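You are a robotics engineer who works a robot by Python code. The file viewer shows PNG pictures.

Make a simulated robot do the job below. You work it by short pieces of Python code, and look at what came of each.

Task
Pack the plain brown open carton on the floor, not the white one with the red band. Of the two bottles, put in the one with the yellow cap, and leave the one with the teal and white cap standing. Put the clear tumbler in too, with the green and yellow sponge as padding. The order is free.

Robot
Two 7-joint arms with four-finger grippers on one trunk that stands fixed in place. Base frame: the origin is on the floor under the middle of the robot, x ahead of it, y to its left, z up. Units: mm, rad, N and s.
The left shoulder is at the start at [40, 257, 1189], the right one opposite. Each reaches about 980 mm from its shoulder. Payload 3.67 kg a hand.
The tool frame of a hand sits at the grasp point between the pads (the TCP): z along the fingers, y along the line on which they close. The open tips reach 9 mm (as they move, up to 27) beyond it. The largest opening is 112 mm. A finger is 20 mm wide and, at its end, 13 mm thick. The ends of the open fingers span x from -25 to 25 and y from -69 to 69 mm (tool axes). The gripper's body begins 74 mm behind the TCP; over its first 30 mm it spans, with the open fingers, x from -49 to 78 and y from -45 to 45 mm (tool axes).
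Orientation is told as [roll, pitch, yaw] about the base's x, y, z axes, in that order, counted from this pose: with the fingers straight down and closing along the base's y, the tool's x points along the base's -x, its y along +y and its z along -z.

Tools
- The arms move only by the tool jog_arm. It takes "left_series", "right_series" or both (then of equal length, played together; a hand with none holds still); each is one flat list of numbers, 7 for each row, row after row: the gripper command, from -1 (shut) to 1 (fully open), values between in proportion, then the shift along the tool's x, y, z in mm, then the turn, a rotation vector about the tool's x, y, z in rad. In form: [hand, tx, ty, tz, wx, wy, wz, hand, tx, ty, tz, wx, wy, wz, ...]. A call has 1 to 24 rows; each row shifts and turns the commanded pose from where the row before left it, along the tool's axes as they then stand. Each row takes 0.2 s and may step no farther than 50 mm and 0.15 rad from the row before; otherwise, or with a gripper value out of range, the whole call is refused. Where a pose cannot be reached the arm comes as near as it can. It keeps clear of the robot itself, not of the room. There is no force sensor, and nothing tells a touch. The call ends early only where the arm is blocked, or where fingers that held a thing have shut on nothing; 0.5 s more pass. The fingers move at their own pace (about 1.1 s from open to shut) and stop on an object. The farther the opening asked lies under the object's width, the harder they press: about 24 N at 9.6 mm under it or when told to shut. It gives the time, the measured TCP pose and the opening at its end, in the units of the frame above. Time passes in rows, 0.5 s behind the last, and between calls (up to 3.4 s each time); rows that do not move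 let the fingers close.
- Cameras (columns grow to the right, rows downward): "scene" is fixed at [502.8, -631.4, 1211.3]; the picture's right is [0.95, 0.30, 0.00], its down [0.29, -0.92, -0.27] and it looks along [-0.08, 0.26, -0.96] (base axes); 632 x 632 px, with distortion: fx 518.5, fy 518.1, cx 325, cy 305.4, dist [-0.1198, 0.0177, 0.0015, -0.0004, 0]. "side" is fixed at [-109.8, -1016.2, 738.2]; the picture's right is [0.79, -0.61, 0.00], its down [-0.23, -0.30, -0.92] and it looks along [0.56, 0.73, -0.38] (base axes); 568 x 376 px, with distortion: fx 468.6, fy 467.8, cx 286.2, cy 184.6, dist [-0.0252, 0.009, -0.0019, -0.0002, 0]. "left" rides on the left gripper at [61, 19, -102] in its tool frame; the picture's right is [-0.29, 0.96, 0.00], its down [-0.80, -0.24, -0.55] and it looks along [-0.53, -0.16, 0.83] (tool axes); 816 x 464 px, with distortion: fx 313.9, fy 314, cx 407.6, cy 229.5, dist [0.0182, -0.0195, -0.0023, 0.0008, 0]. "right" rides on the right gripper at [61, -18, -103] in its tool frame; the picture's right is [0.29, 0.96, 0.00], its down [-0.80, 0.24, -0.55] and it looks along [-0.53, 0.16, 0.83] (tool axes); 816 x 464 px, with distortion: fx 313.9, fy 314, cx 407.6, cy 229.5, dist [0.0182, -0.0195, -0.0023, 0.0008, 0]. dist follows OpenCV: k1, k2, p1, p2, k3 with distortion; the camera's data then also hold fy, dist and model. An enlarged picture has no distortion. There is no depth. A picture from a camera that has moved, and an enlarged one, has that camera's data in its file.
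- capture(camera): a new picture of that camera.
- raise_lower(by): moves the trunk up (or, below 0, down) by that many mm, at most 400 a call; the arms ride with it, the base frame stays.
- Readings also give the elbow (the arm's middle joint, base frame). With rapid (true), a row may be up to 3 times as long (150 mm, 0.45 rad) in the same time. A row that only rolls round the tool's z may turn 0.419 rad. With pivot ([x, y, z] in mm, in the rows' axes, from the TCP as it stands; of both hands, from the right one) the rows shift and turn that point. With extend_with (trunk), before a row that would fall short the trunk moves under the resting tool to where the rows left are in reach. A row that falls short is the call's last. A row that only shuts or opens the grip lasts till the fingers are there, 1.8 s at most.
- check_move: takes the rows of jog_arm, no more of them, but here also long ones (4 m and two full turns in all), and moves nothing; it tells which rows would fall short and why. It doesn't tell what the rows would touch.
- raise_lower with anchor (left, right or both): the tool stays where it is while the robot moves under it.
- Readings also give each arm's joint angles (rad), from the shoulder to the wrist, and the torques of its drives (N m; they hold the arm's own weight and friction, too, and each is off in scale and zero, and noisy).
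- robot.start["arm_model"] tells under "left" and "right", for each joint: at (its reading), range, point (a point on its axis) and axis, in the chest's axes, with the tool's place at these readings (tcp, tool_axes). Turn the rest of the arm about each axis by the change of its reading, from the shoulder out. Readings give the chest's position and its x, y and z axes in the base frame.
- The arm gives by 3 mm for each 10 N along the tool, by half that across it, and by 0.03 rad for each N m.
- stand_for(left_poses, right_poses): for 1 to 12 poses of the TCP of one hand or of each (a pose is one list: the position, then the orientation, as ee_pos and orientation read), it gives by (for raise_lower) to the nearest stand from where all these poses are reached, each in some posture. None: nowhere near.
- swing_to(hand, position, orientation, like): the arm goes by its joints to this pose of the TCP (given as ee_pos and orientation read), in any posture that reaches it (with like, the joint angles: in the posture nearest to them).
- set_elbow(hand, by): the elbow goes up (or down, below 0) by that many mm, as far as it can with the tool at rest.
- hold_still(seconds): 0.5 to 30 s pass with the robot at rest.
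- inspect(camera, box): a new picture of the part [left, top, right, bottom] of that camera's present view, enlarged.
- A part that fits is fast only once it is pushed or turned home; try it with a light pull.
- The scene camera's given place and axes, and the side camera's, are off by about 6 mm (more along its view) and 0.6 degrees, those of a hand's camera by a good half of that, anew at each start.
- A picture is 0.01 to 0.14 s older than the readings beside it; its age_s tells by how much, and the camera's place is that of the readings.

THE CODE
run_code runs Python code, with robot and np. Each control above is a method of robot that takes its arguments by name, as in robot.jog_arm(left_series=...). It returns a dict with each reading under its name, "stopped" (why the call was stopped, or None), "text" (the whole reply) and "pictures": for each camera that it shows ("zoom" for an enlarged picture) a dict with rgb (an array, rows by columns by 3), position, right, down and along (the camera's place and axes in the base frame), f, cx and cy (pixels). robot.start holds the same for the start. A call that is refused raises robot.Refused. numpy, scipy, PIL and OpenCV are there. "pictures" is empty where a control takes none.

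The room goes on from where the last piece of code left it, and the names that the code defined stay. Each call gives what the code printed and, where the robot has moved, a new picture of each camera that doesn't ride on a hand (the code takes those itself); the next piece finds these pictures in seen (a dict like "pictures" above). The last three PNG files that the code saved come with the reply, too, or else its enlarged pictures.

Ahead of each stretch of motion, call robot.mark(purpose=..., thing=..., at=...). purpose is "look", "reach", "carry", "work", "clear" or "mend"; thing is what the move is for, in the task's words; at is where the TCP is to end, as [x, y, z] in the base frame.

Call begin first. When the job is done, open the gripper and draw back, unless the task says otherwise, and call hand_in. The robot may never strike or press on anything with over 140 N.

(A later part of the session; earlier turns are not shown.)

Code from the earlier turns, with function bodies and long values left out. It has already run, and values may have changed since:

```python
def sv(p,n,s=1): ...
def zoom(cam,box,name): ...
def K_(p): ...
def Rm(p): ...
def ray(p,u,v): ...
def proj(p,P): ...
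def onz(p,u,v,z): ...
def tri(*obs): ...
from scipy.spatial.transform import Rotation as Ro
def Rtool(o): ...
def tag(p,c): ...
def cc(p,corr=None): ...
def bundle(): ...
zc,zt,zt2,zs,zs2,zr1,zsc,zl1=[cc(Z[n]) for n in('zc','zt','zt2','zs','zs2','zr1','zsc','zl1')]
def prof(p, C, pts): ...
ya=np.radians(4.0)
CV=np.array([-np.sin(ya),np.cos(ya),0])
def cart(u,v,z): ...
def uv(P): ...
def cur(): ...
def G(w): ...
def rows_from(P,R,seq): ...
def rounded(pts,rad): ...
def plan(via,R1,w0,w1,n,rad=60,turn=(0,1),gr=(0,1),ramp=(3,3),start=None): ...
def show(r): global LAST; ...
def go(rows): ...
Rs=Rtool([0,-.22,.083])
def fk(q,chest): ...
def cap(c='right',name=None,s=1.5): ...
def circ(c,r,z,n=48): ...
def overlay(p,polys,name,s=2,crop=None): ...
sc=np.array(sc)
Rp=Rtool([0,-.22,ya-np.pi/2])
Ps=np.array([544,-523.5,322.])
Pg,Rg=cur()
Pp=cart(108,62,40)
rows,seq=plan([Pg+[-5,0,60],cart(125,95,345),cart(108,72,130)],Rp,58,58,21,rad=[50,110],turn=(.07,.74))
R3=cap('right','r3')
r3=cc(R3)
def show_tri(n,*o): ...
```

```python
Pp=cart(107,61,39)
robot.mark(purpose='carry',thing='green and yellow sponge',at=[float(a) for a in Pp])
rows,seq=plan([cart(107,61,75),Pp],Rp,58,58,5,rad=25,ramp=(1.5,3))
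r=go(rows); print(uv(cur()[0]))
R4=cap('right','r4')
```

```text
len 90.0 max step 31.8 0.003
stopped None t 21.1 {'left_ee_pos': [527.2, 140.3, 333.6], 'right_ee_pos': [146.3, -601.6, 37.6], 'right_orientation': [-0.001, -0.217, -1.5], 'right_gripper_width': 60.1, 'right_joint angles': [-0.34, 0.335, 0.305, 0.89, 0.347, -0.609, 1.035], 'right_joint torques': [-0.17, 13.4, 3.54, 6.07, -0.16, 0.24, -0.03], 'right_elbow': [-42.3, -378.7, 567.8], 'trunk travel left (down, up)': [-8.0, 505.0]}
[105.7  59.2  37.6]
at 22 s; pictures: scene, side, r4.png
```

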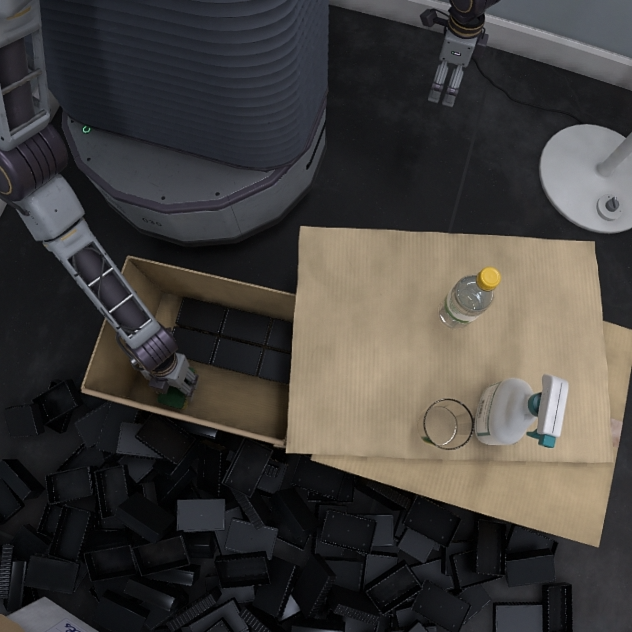

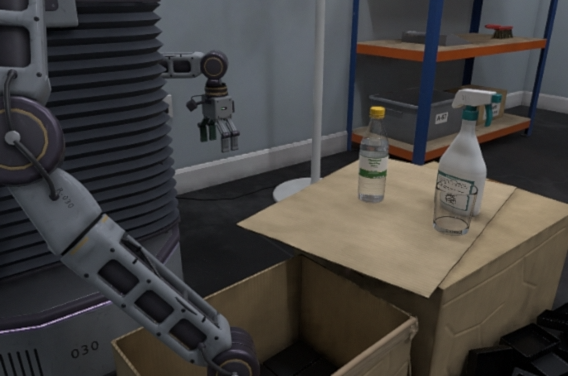

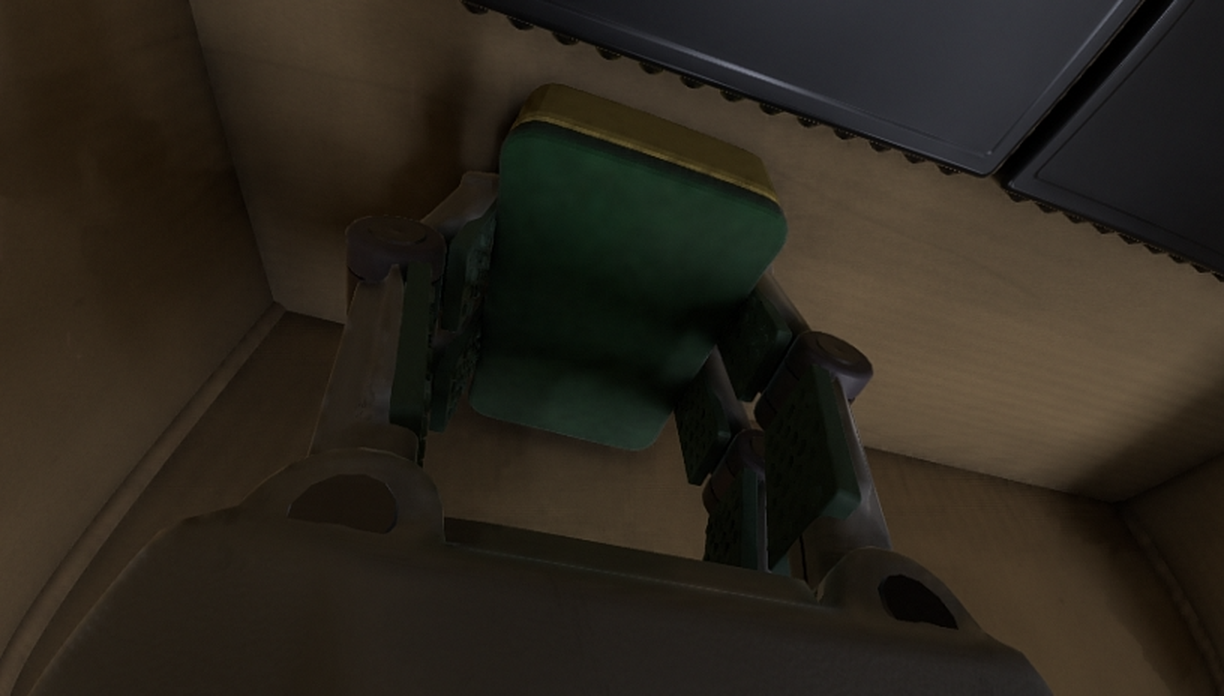

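```python
P,R=cur(); up=cart(112,78,150)
robot.mark(purpose='clear',thing='green and yellow sponge',at=[float(a) for a in up])
rows,seq=plan([P+[0,0,50],up],Rp,80,90,4,rad=30,ramp=(2,1))
r=go([G(80),0,0,0,0,0,0]+rows)
R5=cap('right','r5')
Rt=Rtool([0,-.32,0]); Pt=np.array([684.3,-538.3,366.5]); pre=Pt-Rt[:,2]*70
rows,seq=plan([cart(135,105,375),np.array([600,-538.3,465]),pre],Rt,90,112,20,rad=[120,60],turn=(.22,.9),gr=(.25,.7),ramp=(2,4))
print(robot.check_move(right_series=rows)['text'])
print([tuple(int(a) for a in s[0]) for s in seq])
```

```text
len 115.0 max step 45.9 0.001
stopped None t 23.8 {'left_ee_pos': [526.8, 140.0, 334.7], 'right_ee_pos': [148.7, -582.9, 152.3], 'right_orientation': [-0.003, -0.218, -1.501], 'right_gripper_width': 90.7, 'right_joint angles': [-0.649, 0.304, 0.387, 1.491, 0.321, -0.916, 1.168], 'right_joint torques': [-2.26, 10.27, 5.81, 8.1, -0.18, 0.1, -0.09], 'right_elbow': [-136.5, -373.4, 607.9], 'trunk travel left (down, up)': [-8.0, 505.0]}
len 699.0 max step 41.1 0.13
every row is in reach
[(149, -581, 162), (153, -577, 192), (157, -572, 233), (162, -567, 273), (173, -561, 312), (195, -557, 347), (225, -553, 374), (262, -550, 392), (302, -549, 402), (342, -547, 410), (382, -546, 419), (422, -544, 427), (463, -543, 436), (503, -541, 444), (543, -540, 453), (584, -539, 456), (619, -538, 450), (643, -538, 442), (657, -538, 435), (662, -538, 432)]
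at 24 s; pictures: scene, side, r5.png
```

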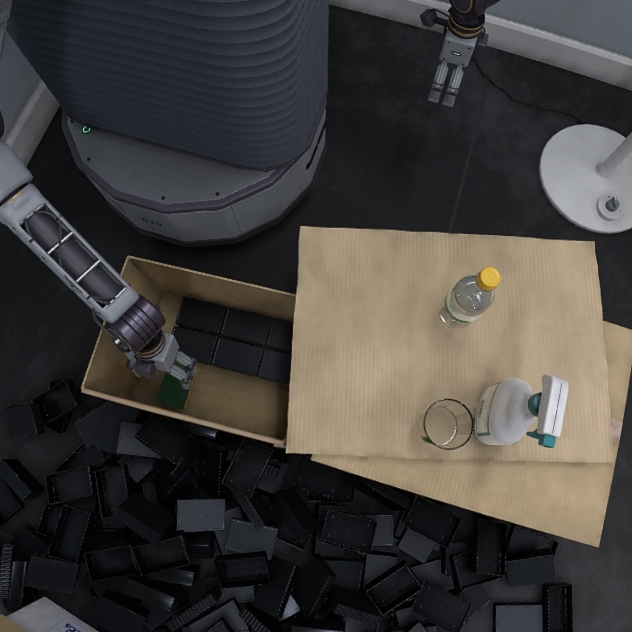

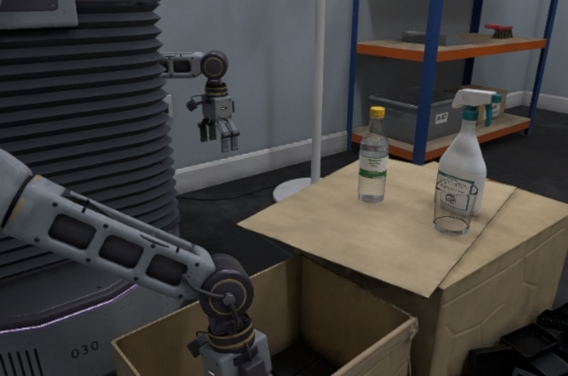

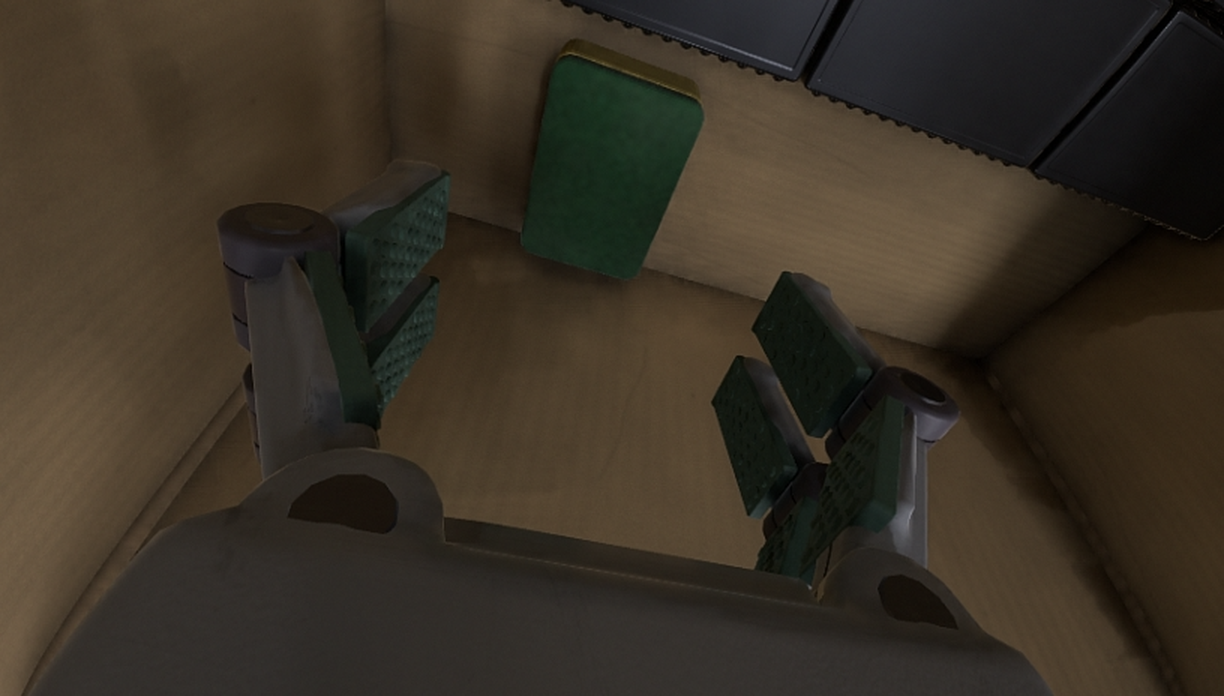

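```python
robot.mark(purpose='reach',thing='clear tumbler',at=[float(a) for a in Pt])
r=go(rows)
R6=cap('right')
TC=np.array([683.5,-538.3])
overlay(R6,[circ(TC,40,378.5),circ(TC,35,287.5)],'o6',s=1.6)
zc4=tag(zoom('scene',[120,330,240,450],'zc4'),'scene')
r5=cc(R5)
print([uv(onz(r5,u/1.5,v/1.5,34)) for u,v in[(555,48),(709,102),(634,283),(519,249)]])
```

```text
stopped None t 28.2 {'left_ee_pos': [526.8, 140.1, 334.7], 'right_ee_pos': [663.2, -535.0, 431.9], 'right_orientation': [-0.003, -0.322, 0.001], 'right_gripper_width': 112.0, 'right_joint angles': [0.476, 0.677, -0.201, 1.166, 0.721, -1.285, -0.11], 'right_joint torques': [19.94, 14.09, 7.41, 10.3, -0.03, 0.65, -0.02], 'right_elbow': [194.2, -471.8, 654.7], 'trunk travel left (down, up)': [-8.0, 505.0]}
zc4 (632, 632, 3) {'position': array([ 502.8, -631.4, 1211.3]), 'right': array([0.954, 0.301, 0.   ]), 'down': array([ 0.29 , -0.918, -0.271]), 'along': array([-0.082,  0.258, -0.963]), 'f': 2611.4, 'cx': 1061.2, 'cy': -120.4, 'age_s': 0.095}
[array([ 73.8, 104.6,  34. ]), array([137.1, 104.6,  34. ]), array([137.4,   8.4,  34. ]), array([73.8,  9.6, 34. ])]
at 28 s; pictures: scene, side, o6.png, zc4.png
```

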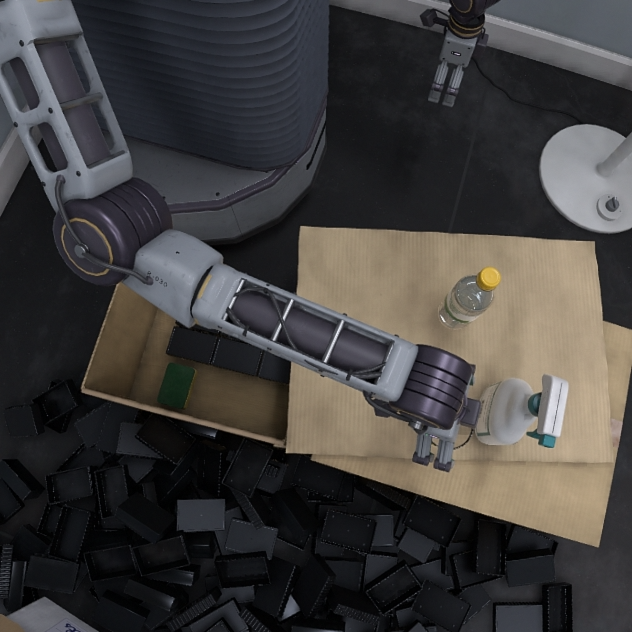

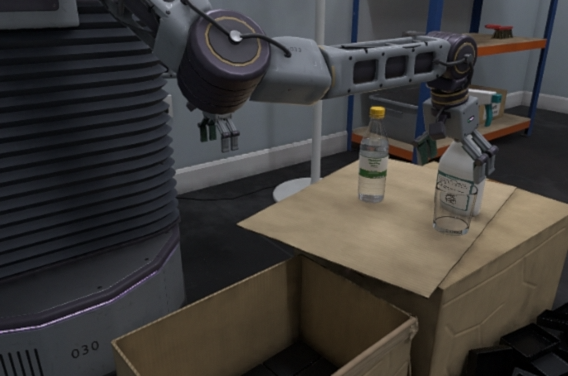

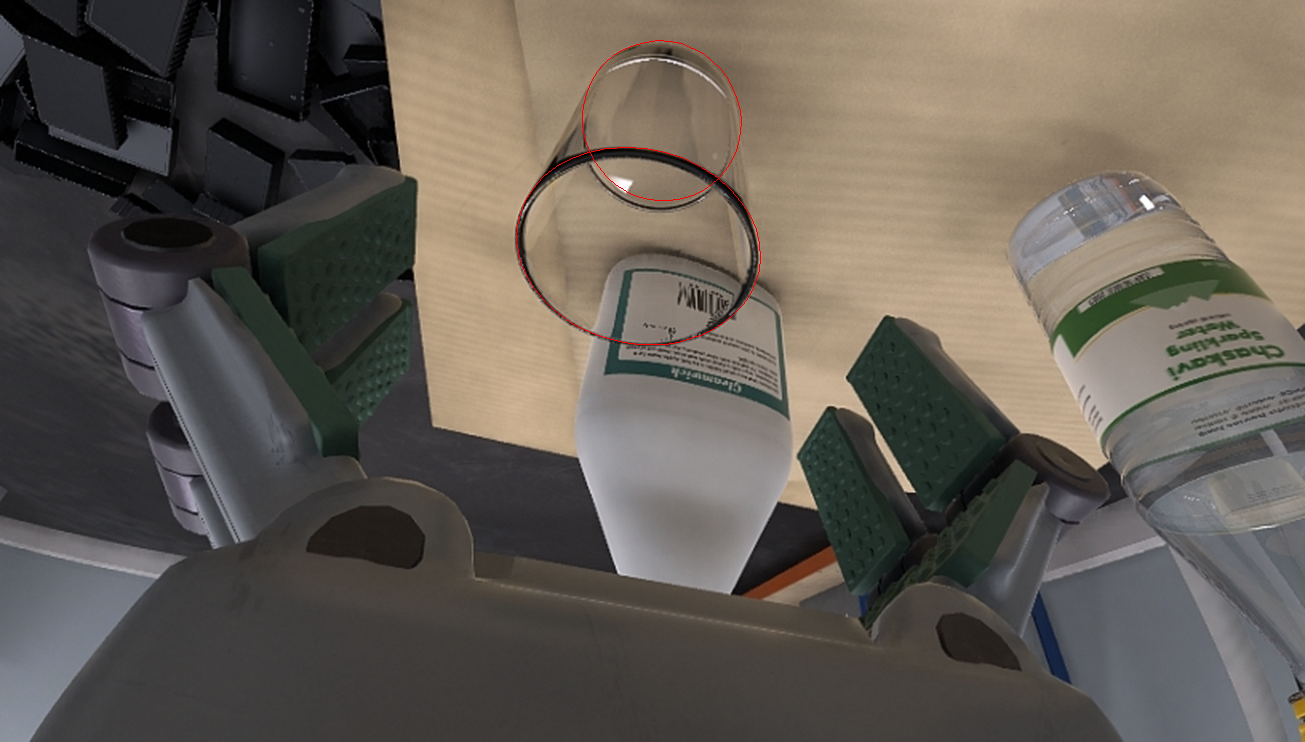

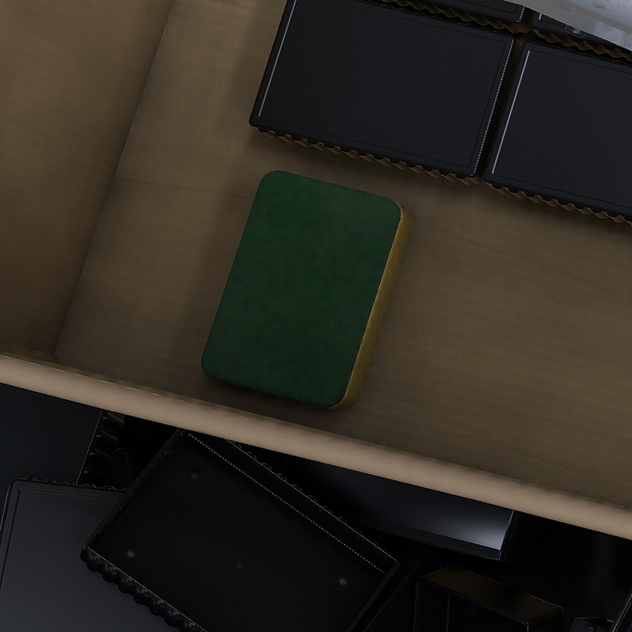

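```python
robot.mark(purpose='reach',thing='clear tumbler',at=[float(a) for a in Pt])
rows,seq=plan([Pt+[0,.7,0]],Rt,112,100,5,ramp=(2,3),gr=(.4,1))
rows+=[G(71.5),0,0,0,0,0,0]
print(robot.check_move(right_series=rows)['text'])
r=go(rows)
R7=cap('right')
overlay(R7,[circ(TC,40,378.5),circ(TC,35,287.5)],'o7',s=1.6)
p=zoom('side',[395,150,515,245],'zs4')
```

```text
len 69.0 max step 22.9 0.001
every row is in reach
stopped None t 30.8 {'left_ee_pos': [526.9, 139.9, 334.7], 'right_ee_pos': [684.1, -539.5, 367.4], 'right_orientation': [0.004, -0.319, -0.001], 'right_gripper_width': 77.4, 'right_joint angles': [0.586, 0.581, -0.248, 0.871, 0.693, -1.131, -0.22], 'right_joint torques': [22.79, 13.26, 5.84, 10.18, 0.1, 0.43, -0.09], 'right_elbow': [230.9, -445.7, 657.6], 'trunk travel left (down, up)': [-8.0, 505.0]}
zs4 (377, 568, 3) {'position': array([ -109.8, -1016.2,   738.2]), 'right': array([ 0.792, -0.61 ,  0.   ]), 'down': array([-0.234, -0.303, -0.924]), 'along': array([ 0.564,  0.732, -0.383]), 'f': 1842.2, 'cx': -382.9, 'cy': 136.2, 'age_s': 0.116}
at 31 s; pictures: scene, side, o7.png, zs4.png
```

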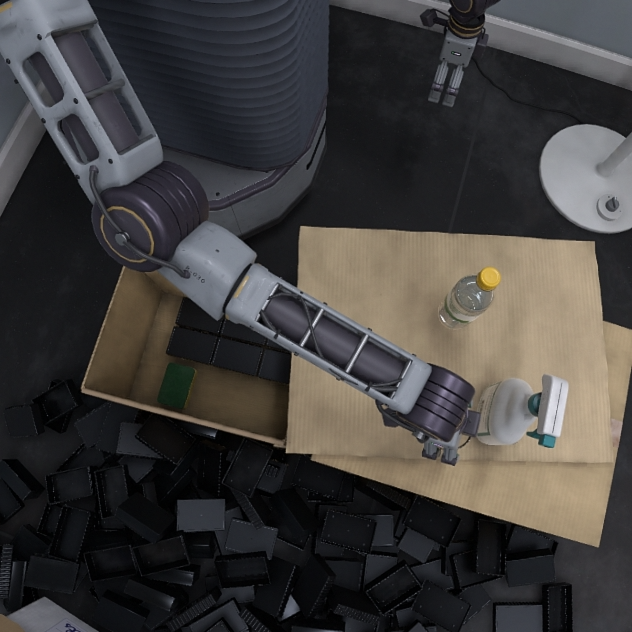

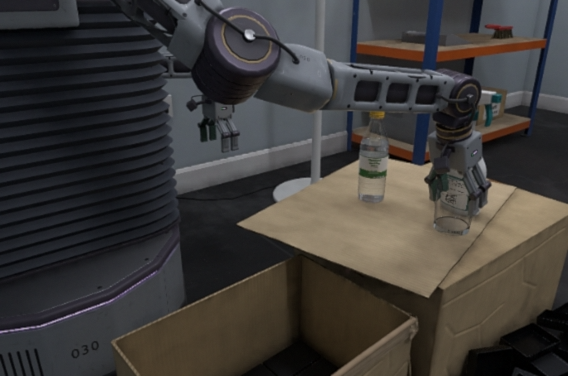

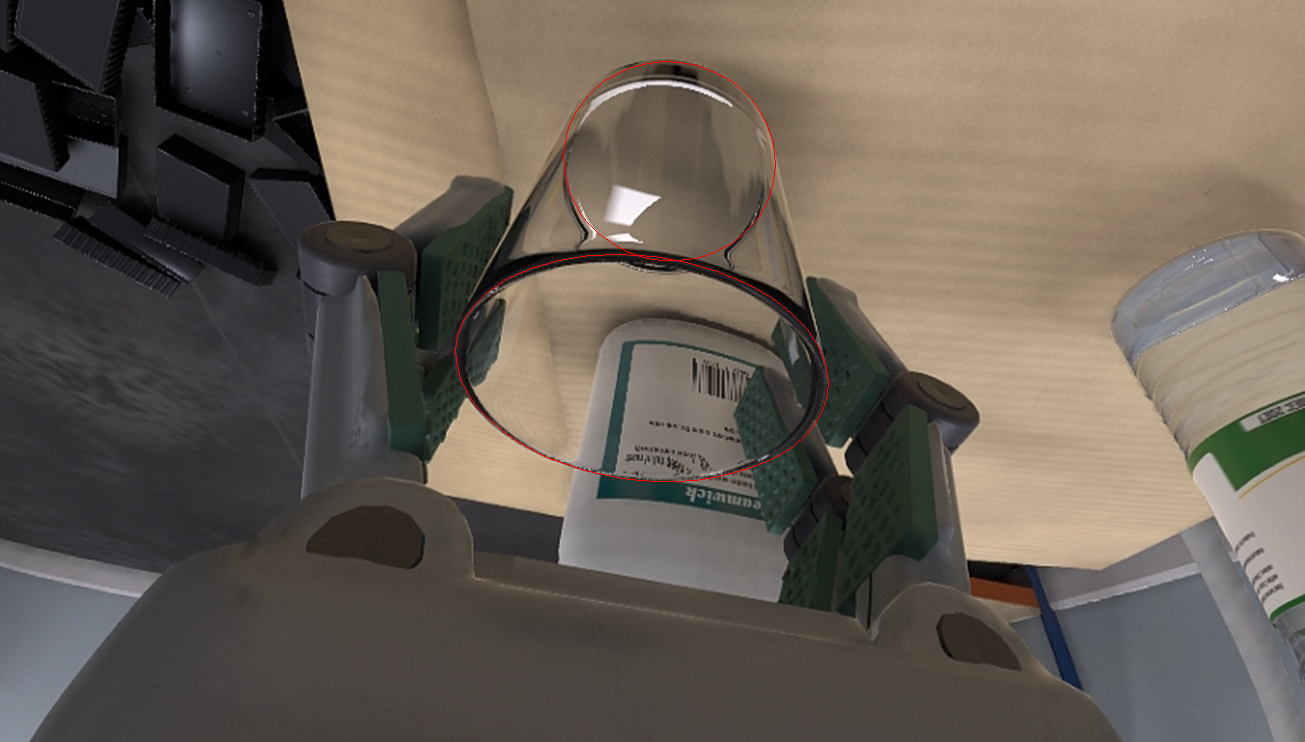

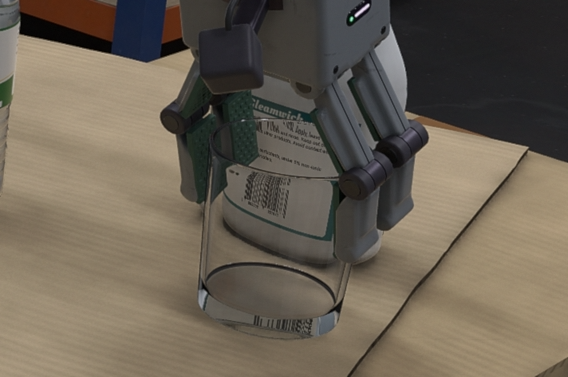

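```python
Pg,Rg=cur()
TL=[(np.array(c)-Pg)@Rg for c in(circ(TC,40,378.5),circ(TC,35,287.5))]
Rtp=Ro.from_euler('z',ya-np.pi/2).as_matrix()@Rg
Ptp=cart(173,58,84)
rows,seq=plan([Pg+[-12,0,68],cart(192,85,415),cart(181,60,135)],Rtp,71.5,71.5,24,rad=[50,120],turn=(.12,.72),ramp=(4,4))
print(robot.check_move(right_series=rows)['text'])
print([tuple(int(a) for a in uv(s[0])) for s in seq])
robot.mark(purpose='carry',thing='clear tumbler',at=[float(a) for a in Ptp])
r=go(rows)
P,R=cur(); print(uv(P))
R8=cap('right')
SPc=[cart(73.5,9,34),cart(137.5,9,34),cart(137.5,104.6,34),cart(73.5,104.6,34),cart(73.5,9,34)]
overlay(R8,[P+t@R.T for t in TL]+[SPc],'o8',s=1.6)
p=tag(zoom('scene',[130,320,260,450],'zc5'),'scene'); overlay(p,[P+t@R.T for t in TL]+[SPc],'zc5',s=1.4)
```

```text
len 736.0 max step 36.8 0.125
every row is in reach
[(645, 83, 371), (643, 83, 385), (636, 84, 407), (613, 84, 428), (577, 84, 432), (540, 84, 431), (503, 84, 429), (466, 84, 427), (429, 84, 426), (393, 84, 424), (356, 84, 422), (319, 84, 420), (283, 84, 417), (248, 83, 405), (218, 82, 384), (199, 79, 353), (189, 76, 318), (186, 73, 281), (185, 69, 244), (183, 66, 208), (182, 63, 176), (181, 61, 153), (181, 60, 139), (181, 60, 135)]
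stopped None t 36.1 {'left_ee_pos': [526.8, 140.0, 334.7], 'right_ee_pos': [221.1, -594.1, 135.3], 'right_orientation': [0.008, -0.32, -1.504], 'right_gripper_width': 77.4, 'right_joint angles': [-0.442, 0.283, 0.351, 1.344, 0.11, -0.902, 1.241], 'right_joint torques': [1.98, 12.63, 5.04, 9.94, -0.42, 0.34, -0.06], 'right_elbow': [-73.7, -366.5, 571.2], 'trunk travel left (down, up)': [-8.0, 505.0]}
[180.8  61.4 135.3]
zc5 (632, 632, 3) {'position': array([ 502.8, -631.4, 1211.3]), 'right': array([0.954, 0.301, 0.   ]), 'down': array([ 0.29 , -0.918, -0.271]), 'along': array([-0.082,  0.258, -0.963]), 'f': 2428.3, 'cx': 937.0, 'cy': -65.5, 'age_s': 0.12}
at 36 s; pictures: scene, side, o8.png, zc5.png
```

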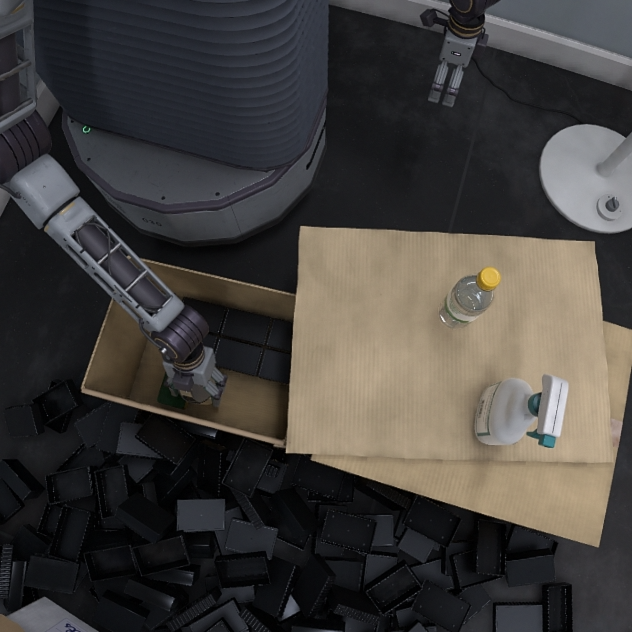

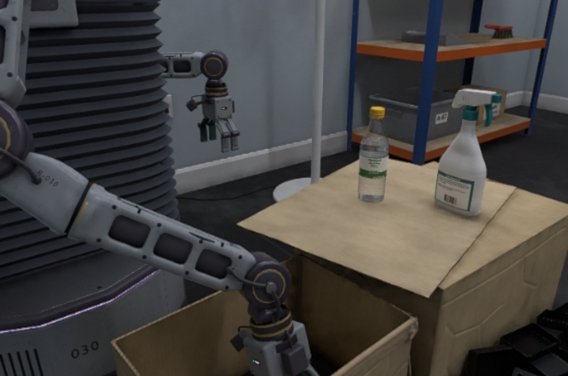

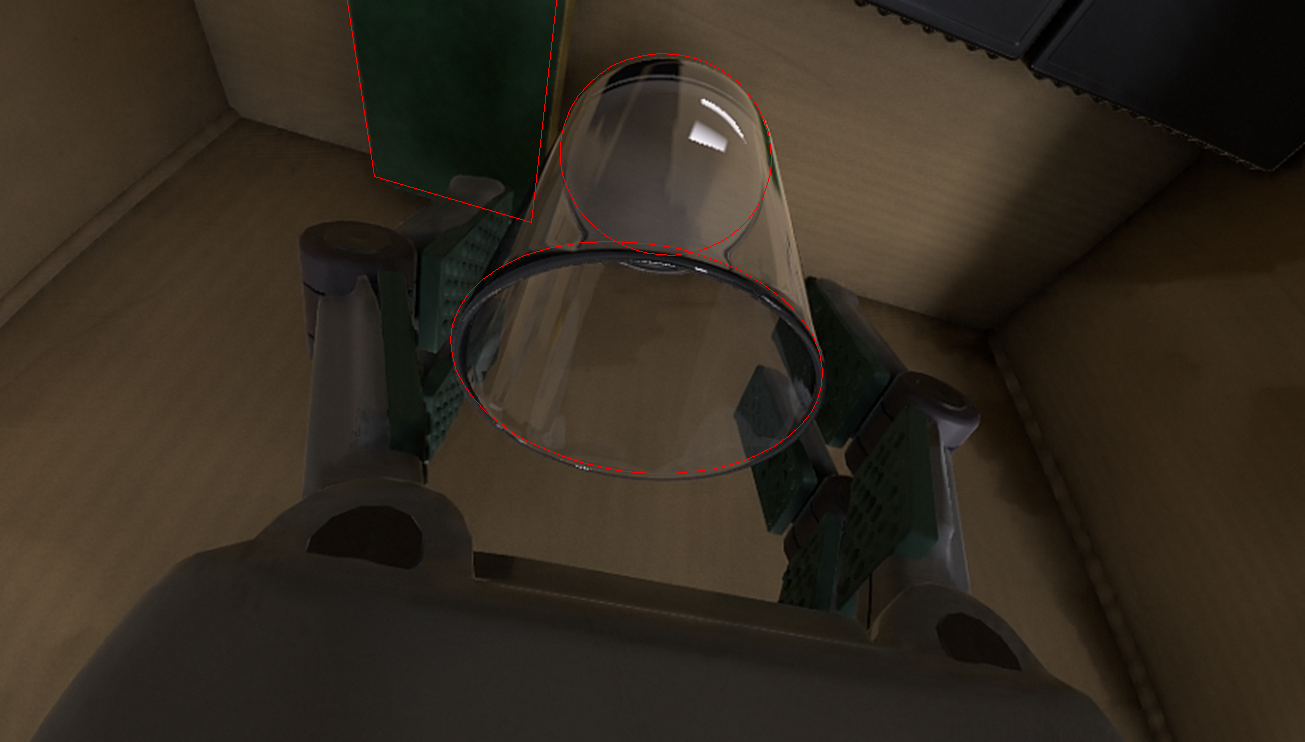

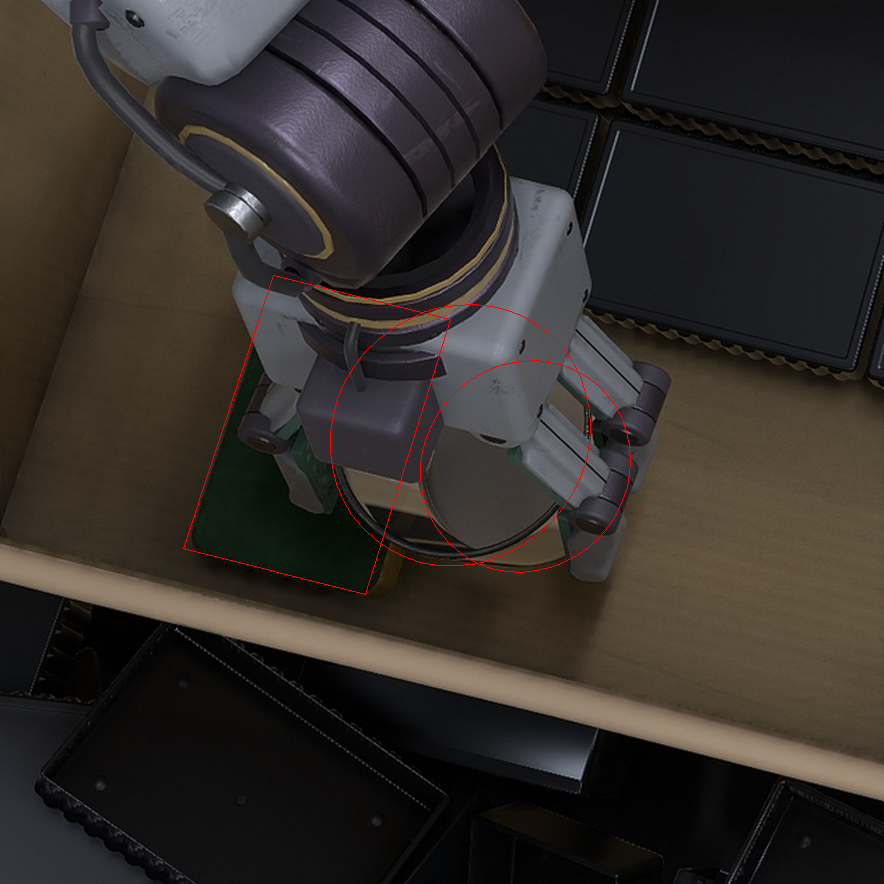

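```python
Ptp=cart(173,58,83.5)
robot.mark(purpose='carry',thing='clear tumbler',at=[float(a) for a in Ptp])
rows,seq=plan([cart(178,59,92),Ptp],Rtp,71.5,71.5,6,rad=12,ramp=(1.5,5))
r=go(rows); P,R=cur(); print(uv(P))
c=robot.capture(camera='right'); R9=tag(c['pictures']['right'],'right'); print({k:c[k] for k in c if k.startswith('right_')})
overlay(R9,[P+t@R.T for t in TL]+[SPc,[cart(0,100,4),cart(0,0,4),cart(200,0,4),cart(387,0,4),cart(387,100,4)]],'o9',s=1.6)
```

```text
len 53.0 max step 16.8 0.001
stopped None t 37.4 {'left_ee_pos': [526.8, 140.0, 334.7], 'right_ee_pos': [214.0, -598.4, 82.3], 'right_orientation': [0.008, -0.319, -1.503], 'right_gripper_width': 77.4, 'right_joint angles': [-0.34, 0.284, 0.326, 1.107, 0.089, -0.757, 1.229], 'right_joint torques': [1.46, 12.36, 4.46, 8.92, -0.57, 0.24, 0.0], 'right_elbow': [-41.6, -367.7, 564.0], 'trunk travel left (down, up)': [-8.0, 505.0]}
[173.4  57.6  82.3]
{}
at 38 s; pictures: scene, side, o9.png
```

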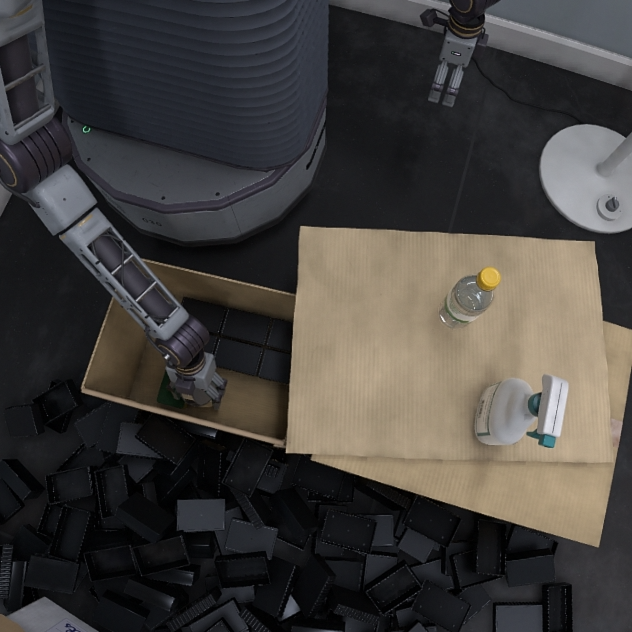

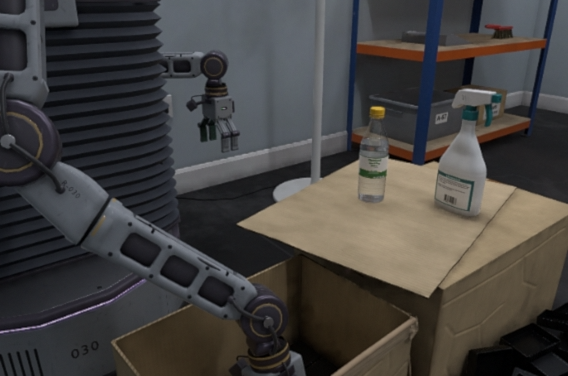

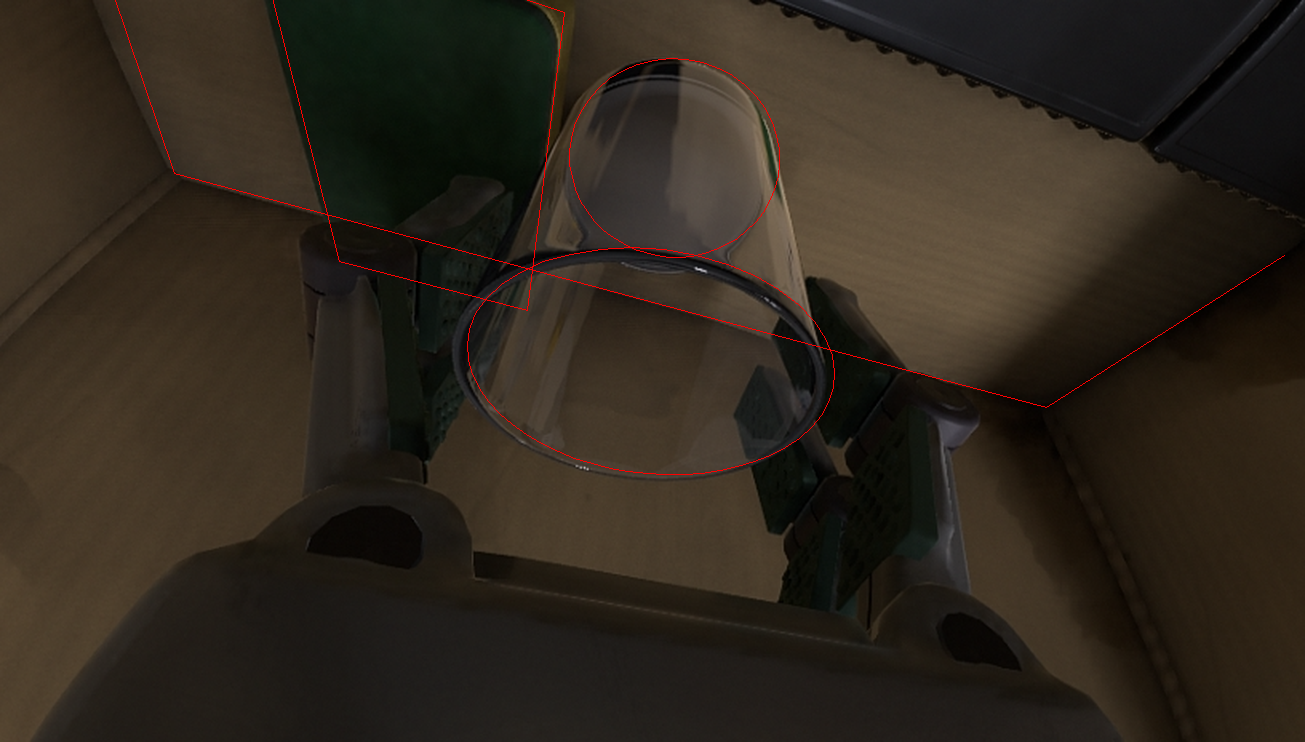

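```python
P,R=cur(); up=P+[0,0,85]+CV*14
robot.mark(purpose='clear',thing='clear tumbler',at=[float(a) for a in up])
rows,seq=plan([up],R,102,102,4,ramp=(3,1))
r=go([G(102),0,0,0,0,0,0]+rows)
R10=cap('right')
tc2=cart(173.5,58,0)
overlay(R10,[circ(tc2,40,95),circ(tc2,35,4),SPc],'o10',s=1.6)
BC=np.array([663.,-332.3])
def bottle(c,z0): return [circ(c,30,z0+2),circ(c,32.5,z0+58),circ(c,32.5,z0+112),circ(c,16,z0+197),circ(c,16,z0+214.5)]
overlay(R6,bottle(BC,287.5),'o6b',s=3,crop=(600,80,816,464))
Rb=Rtool([0,0,ya]); Pb=np.array([663,-332.3,503.]); pre=Pb+[-2,0,58]
rows,seq=plan([cart(195,110,390),np.array([625,-345,610]),pre],Rb,102,62,20,rad=[120,70],turn=(.2,.9),gr=(.2,.7),ramp=(2,4))
print(robot.check_move(right_series=rows)['text'])
print([tuple(int(a) for a in s[0]) for s in seq])
```

```text
len 86.0 max step 35.9 0.0
stopped None t 40.6 {'left_ee_pos': [526.9, 139.9, 334.8], 'right_ee_pos': [214.3, -583.0, 170.2], 'right_orientation': [0.007, -0.317, -1.503], 'right_gripper_width': 102.1, 'right_joint angles': [-0.529, 0.267, 0.372, 1.511, 0.12, -0.984, 1.253], 'right_joint torques': [0.28, 11.05, 4.95, 9.18, -0.47, 0.1, -0.05], 'right_elbow': [-104.8, -363.1, 582.3], 'trunk travel left (down, up)': [-8.0, 505.0]}
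len 742.0 max step 43.7 0.134
every row is in reach
[(215, -581, 180), (217, -575, 213), (221, -568, 255), (225, -560, 298), (236, -549, 339), (255, -536, 376), (280, -521, 408), (311, -504, 433), (346, -486, 454), (381, -468, 473), (416, -451, 493), (450, -433, 512), (485, -415, 532), (520, -398, 551), (555, -380, 571), (591, -362, 588), (625, -346, 589), (647, -337, 577), (657, -333, 565), (661, -332, 561)]
at 41 s; pictures: scene, side, o10.png, o6b.png
```

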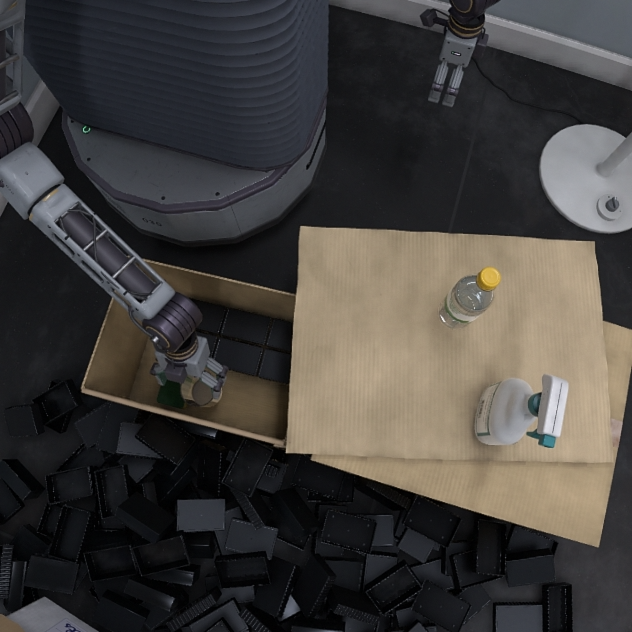

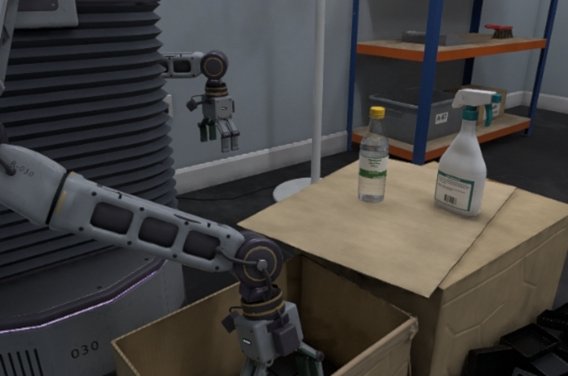

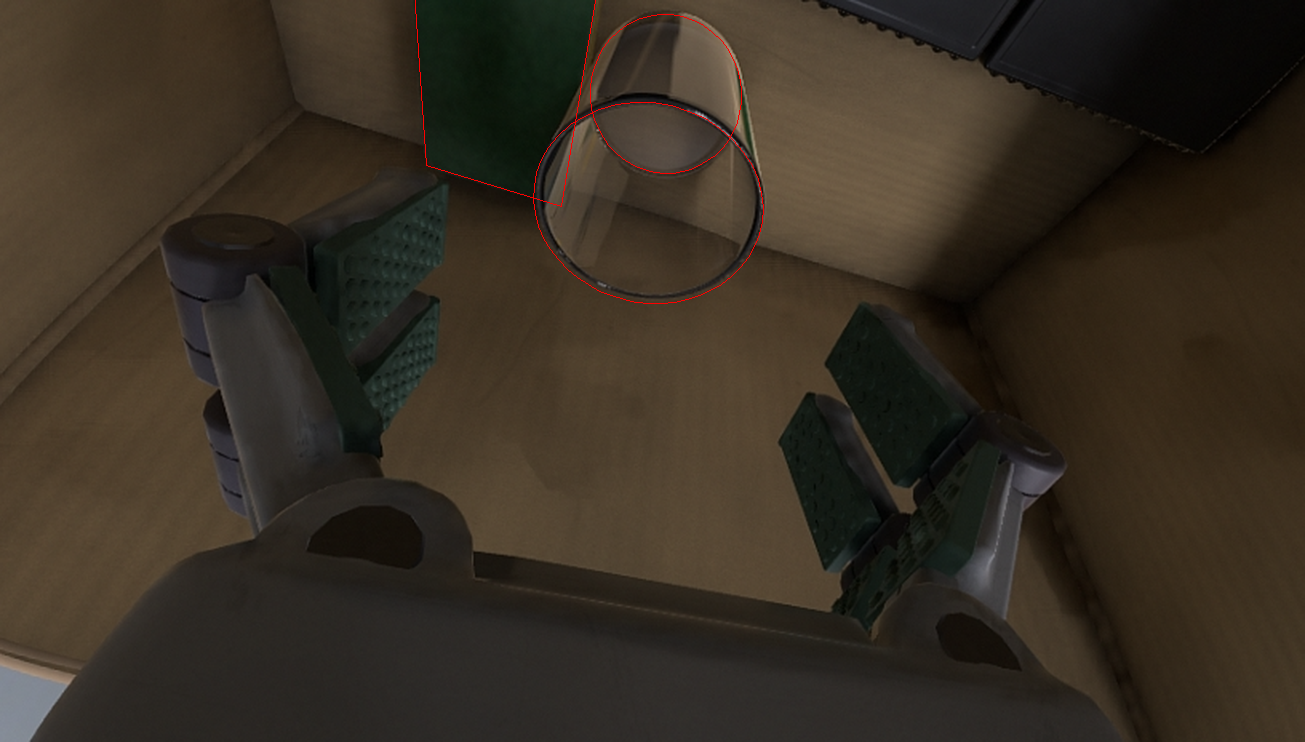

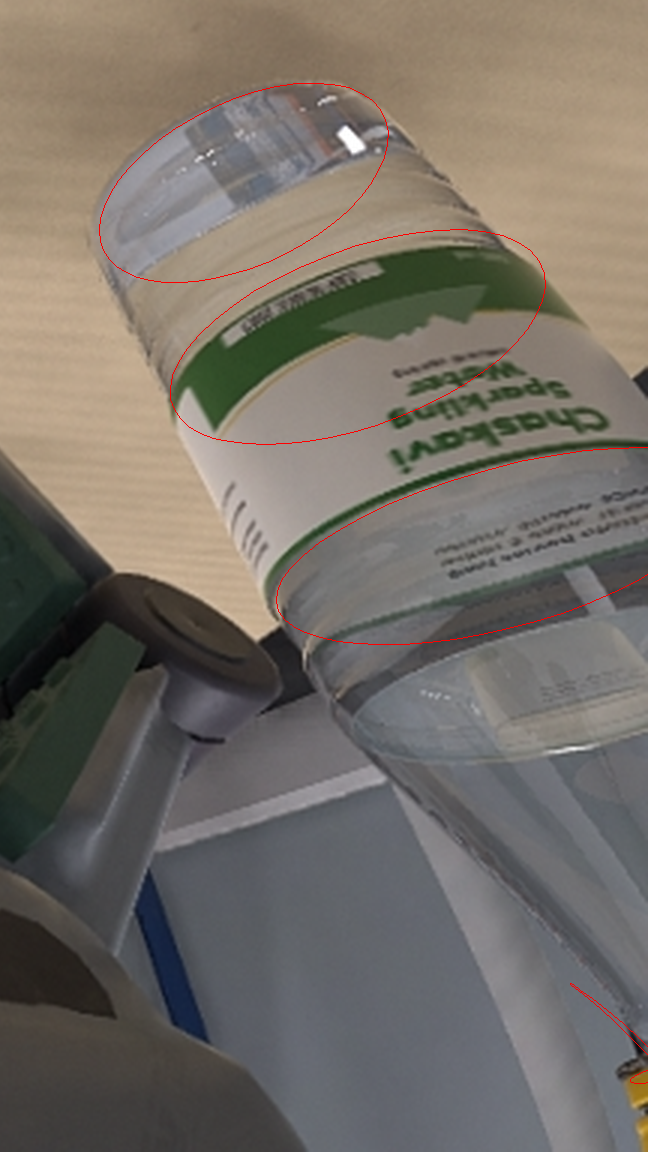

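```python
robot.mark(purpose='reach',thing='bottle with the yellow cap',at=[float(a) for a in Pb])
r=go(rows)
R11=cap('right')
overlay(R11,bottle(BC,287.5),'o11',s=3,crop=(240,0,600,300))
p=tag(zoom('side',[330,60,430,140],'zs5'),'side'); overlay(p,bottle(BC,287.5)[3:],'zs5',s=1.5)
zc6=tag(zoom('scene',[120,330,240,450],'zc6'),'scene')
```

```text
stopped None t 45.5 {'left_ee_pos': [526.8, 140.3, 334.6], 'right_ee_pos': [662.7, -335.0, 557.7], 'right_orientation': [-0.005, 0.005, 0.07], 'right_gripper_width': 62.2, 'right_joint angles': [0.82, 0.576, -0.569, 1.319, 0.815, -1.836, 0.246], 'right_joint torques': [23.99, 6.65, 8.53, 8.73, -0.01, 0.04, 0.0], 'right_elbow': [279.2, -431.2, 700.9], 'trunk travel left (down, up)': [-8.0, 505.0]}
zs5 (377, 568, 3) {'position': array([ -109.8, -1016.2,   738.2]), 'right': array([ 0.792, -0.61 ,  0.   ]), 'down': array([-0.234, -0.303, -0.924]), 'along': array([ 0.564,  0.732, -0.383]), 'f': 2194.6, 'cx': -156.5, 'cy': 585.5, 'age_s': 0.066}
zc6 (632, 632, 3) {'position': array([ 502.8, -631.4, 1211.3]), 'right': array([0.954, 0.301, 0.   ]), 'down': array([ 0.29 , -0.918, -0.271]), 'along': array([-0.082,  0.258, -0.963]), 'f': 2611.4, 'cx': 1061.2, 'cy': -120.4, 'age_s': 0.08}
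at 46 s; pictures: scene, side, o11.png, zs5.png, zc6.png
```

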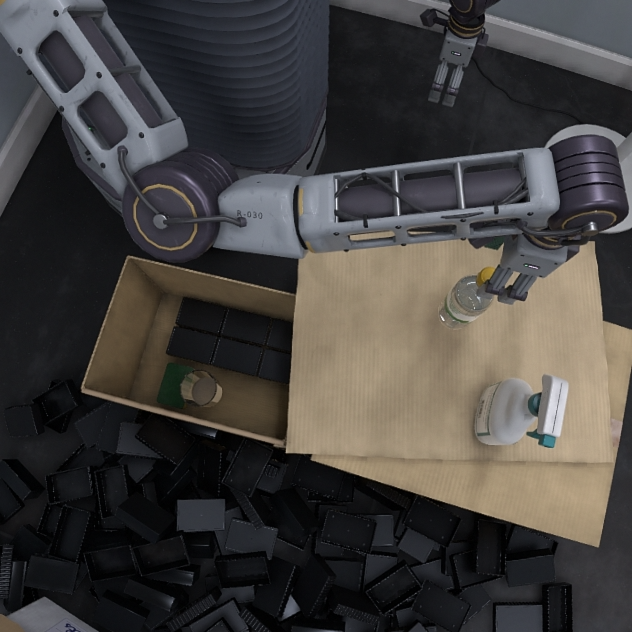

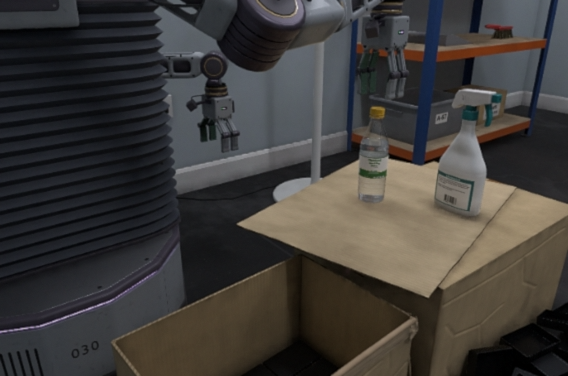

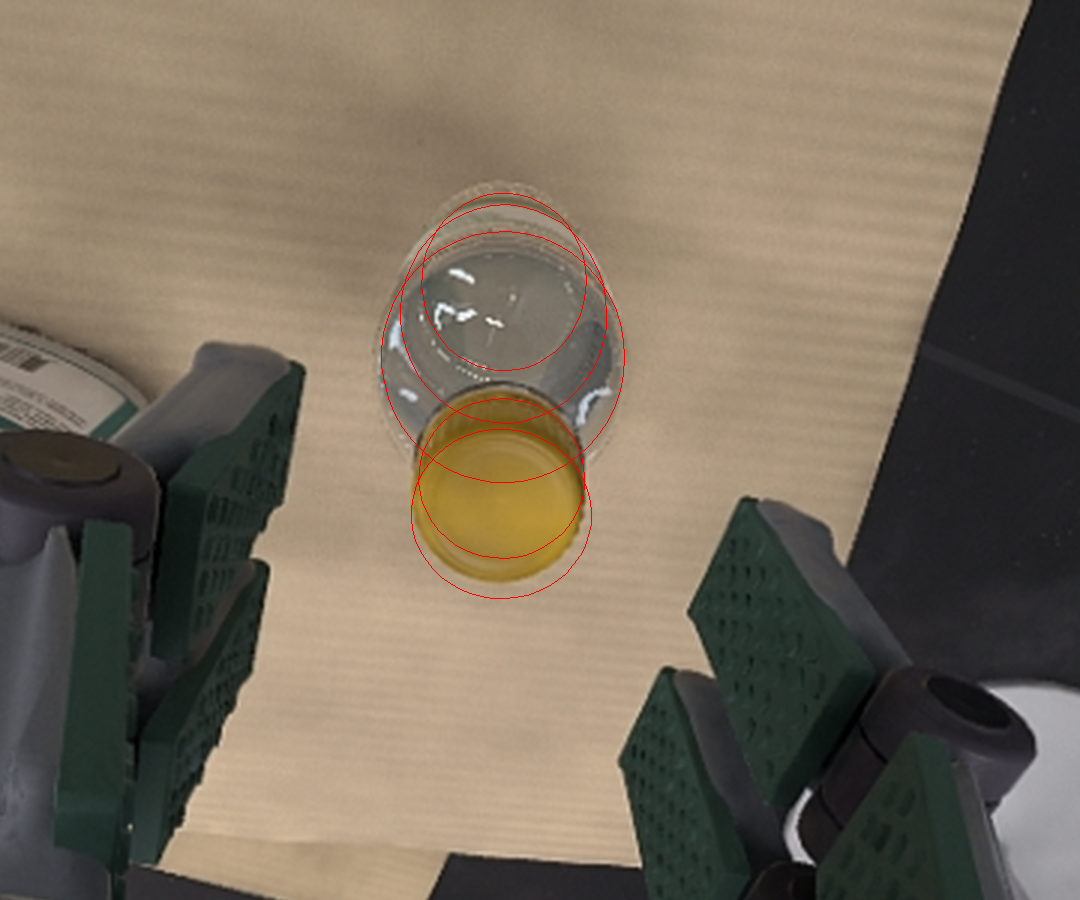

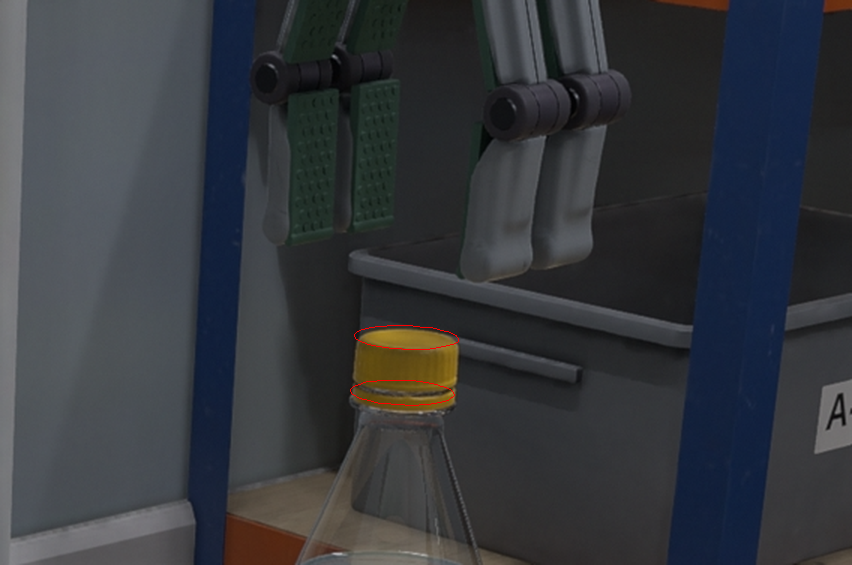

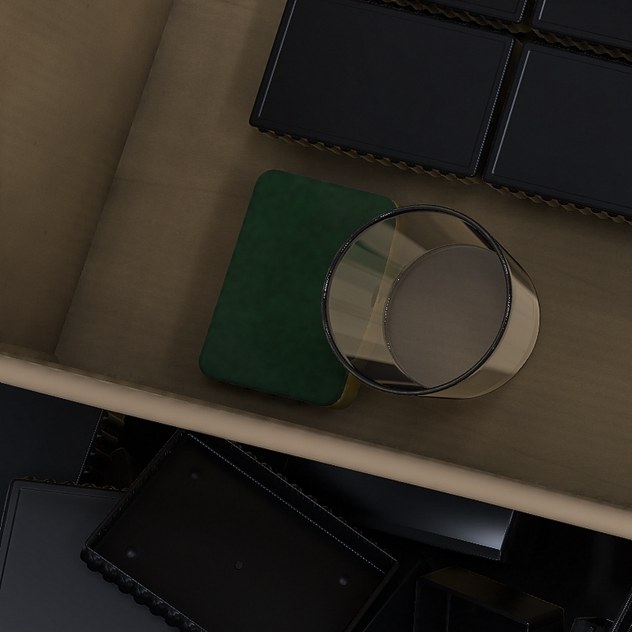

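```python
c=onz(cc(R11),240+498/3,505/3,501); print(c)
BC=np.array([661.5,-333.]); Pb=np.array([661.5,-333,502.])
robot.mark(purpose='reach',thing='bottle with the yellow cap',at=[float(a) for a in Pb])
rows,seq=plan([Pb],Rb,62,50,4,ramp=(1.5,3))
rows+=[G(19),0,0,0,0,0,0]
r=go(rows)
R12=cap('right')
overlay(R12,bottle(BC,287.5),'o12',s=3,crop=(240,40,600,360))
p=tag(zoom('side',[300,80,460,215],'zs6'),'side')
```

```text
[ 661.201 -333.636  501.   ]
len 56.0 max step 25.3 0.003
stopped None t 47.3 {'left_ee_pos': [526.9, 140.1, 334.7], 'right_ee_pos': [659.7, -331.4, 501.8], 'right_orientation': [0.0, 0.002, 0.069], 'right_gripper_width': 29.3, 'right_joint angles': [0.756, 0.559, -0.585, 1.279, 0.787, -1.737, 0.232], 'right_joint torques': [23.9, 6.33, 8.28, 8.91, 0.14, 0.04, -0.05], 'right_elbow': [272.4, -431.3, 681.7], 'trunk travel left (down, up)': [-8.0, 505.0]}
zs6 (377, 568, 3) {'position': array([ -109.8, -1016.2,   738.2]), 'right': array([ 0.792, -0.61 ,  0.   ]), 'down': array([-0.234, -0.303, -0.924]), 'along': array([ 0.564,  0.732, -0.383]), 'f': 1300.3, 'cx': 22.6, 'cy': 291.3, 'age_s': 0.105}
at 47 s; pictures: scene, side, o12.png, zs6.png
```

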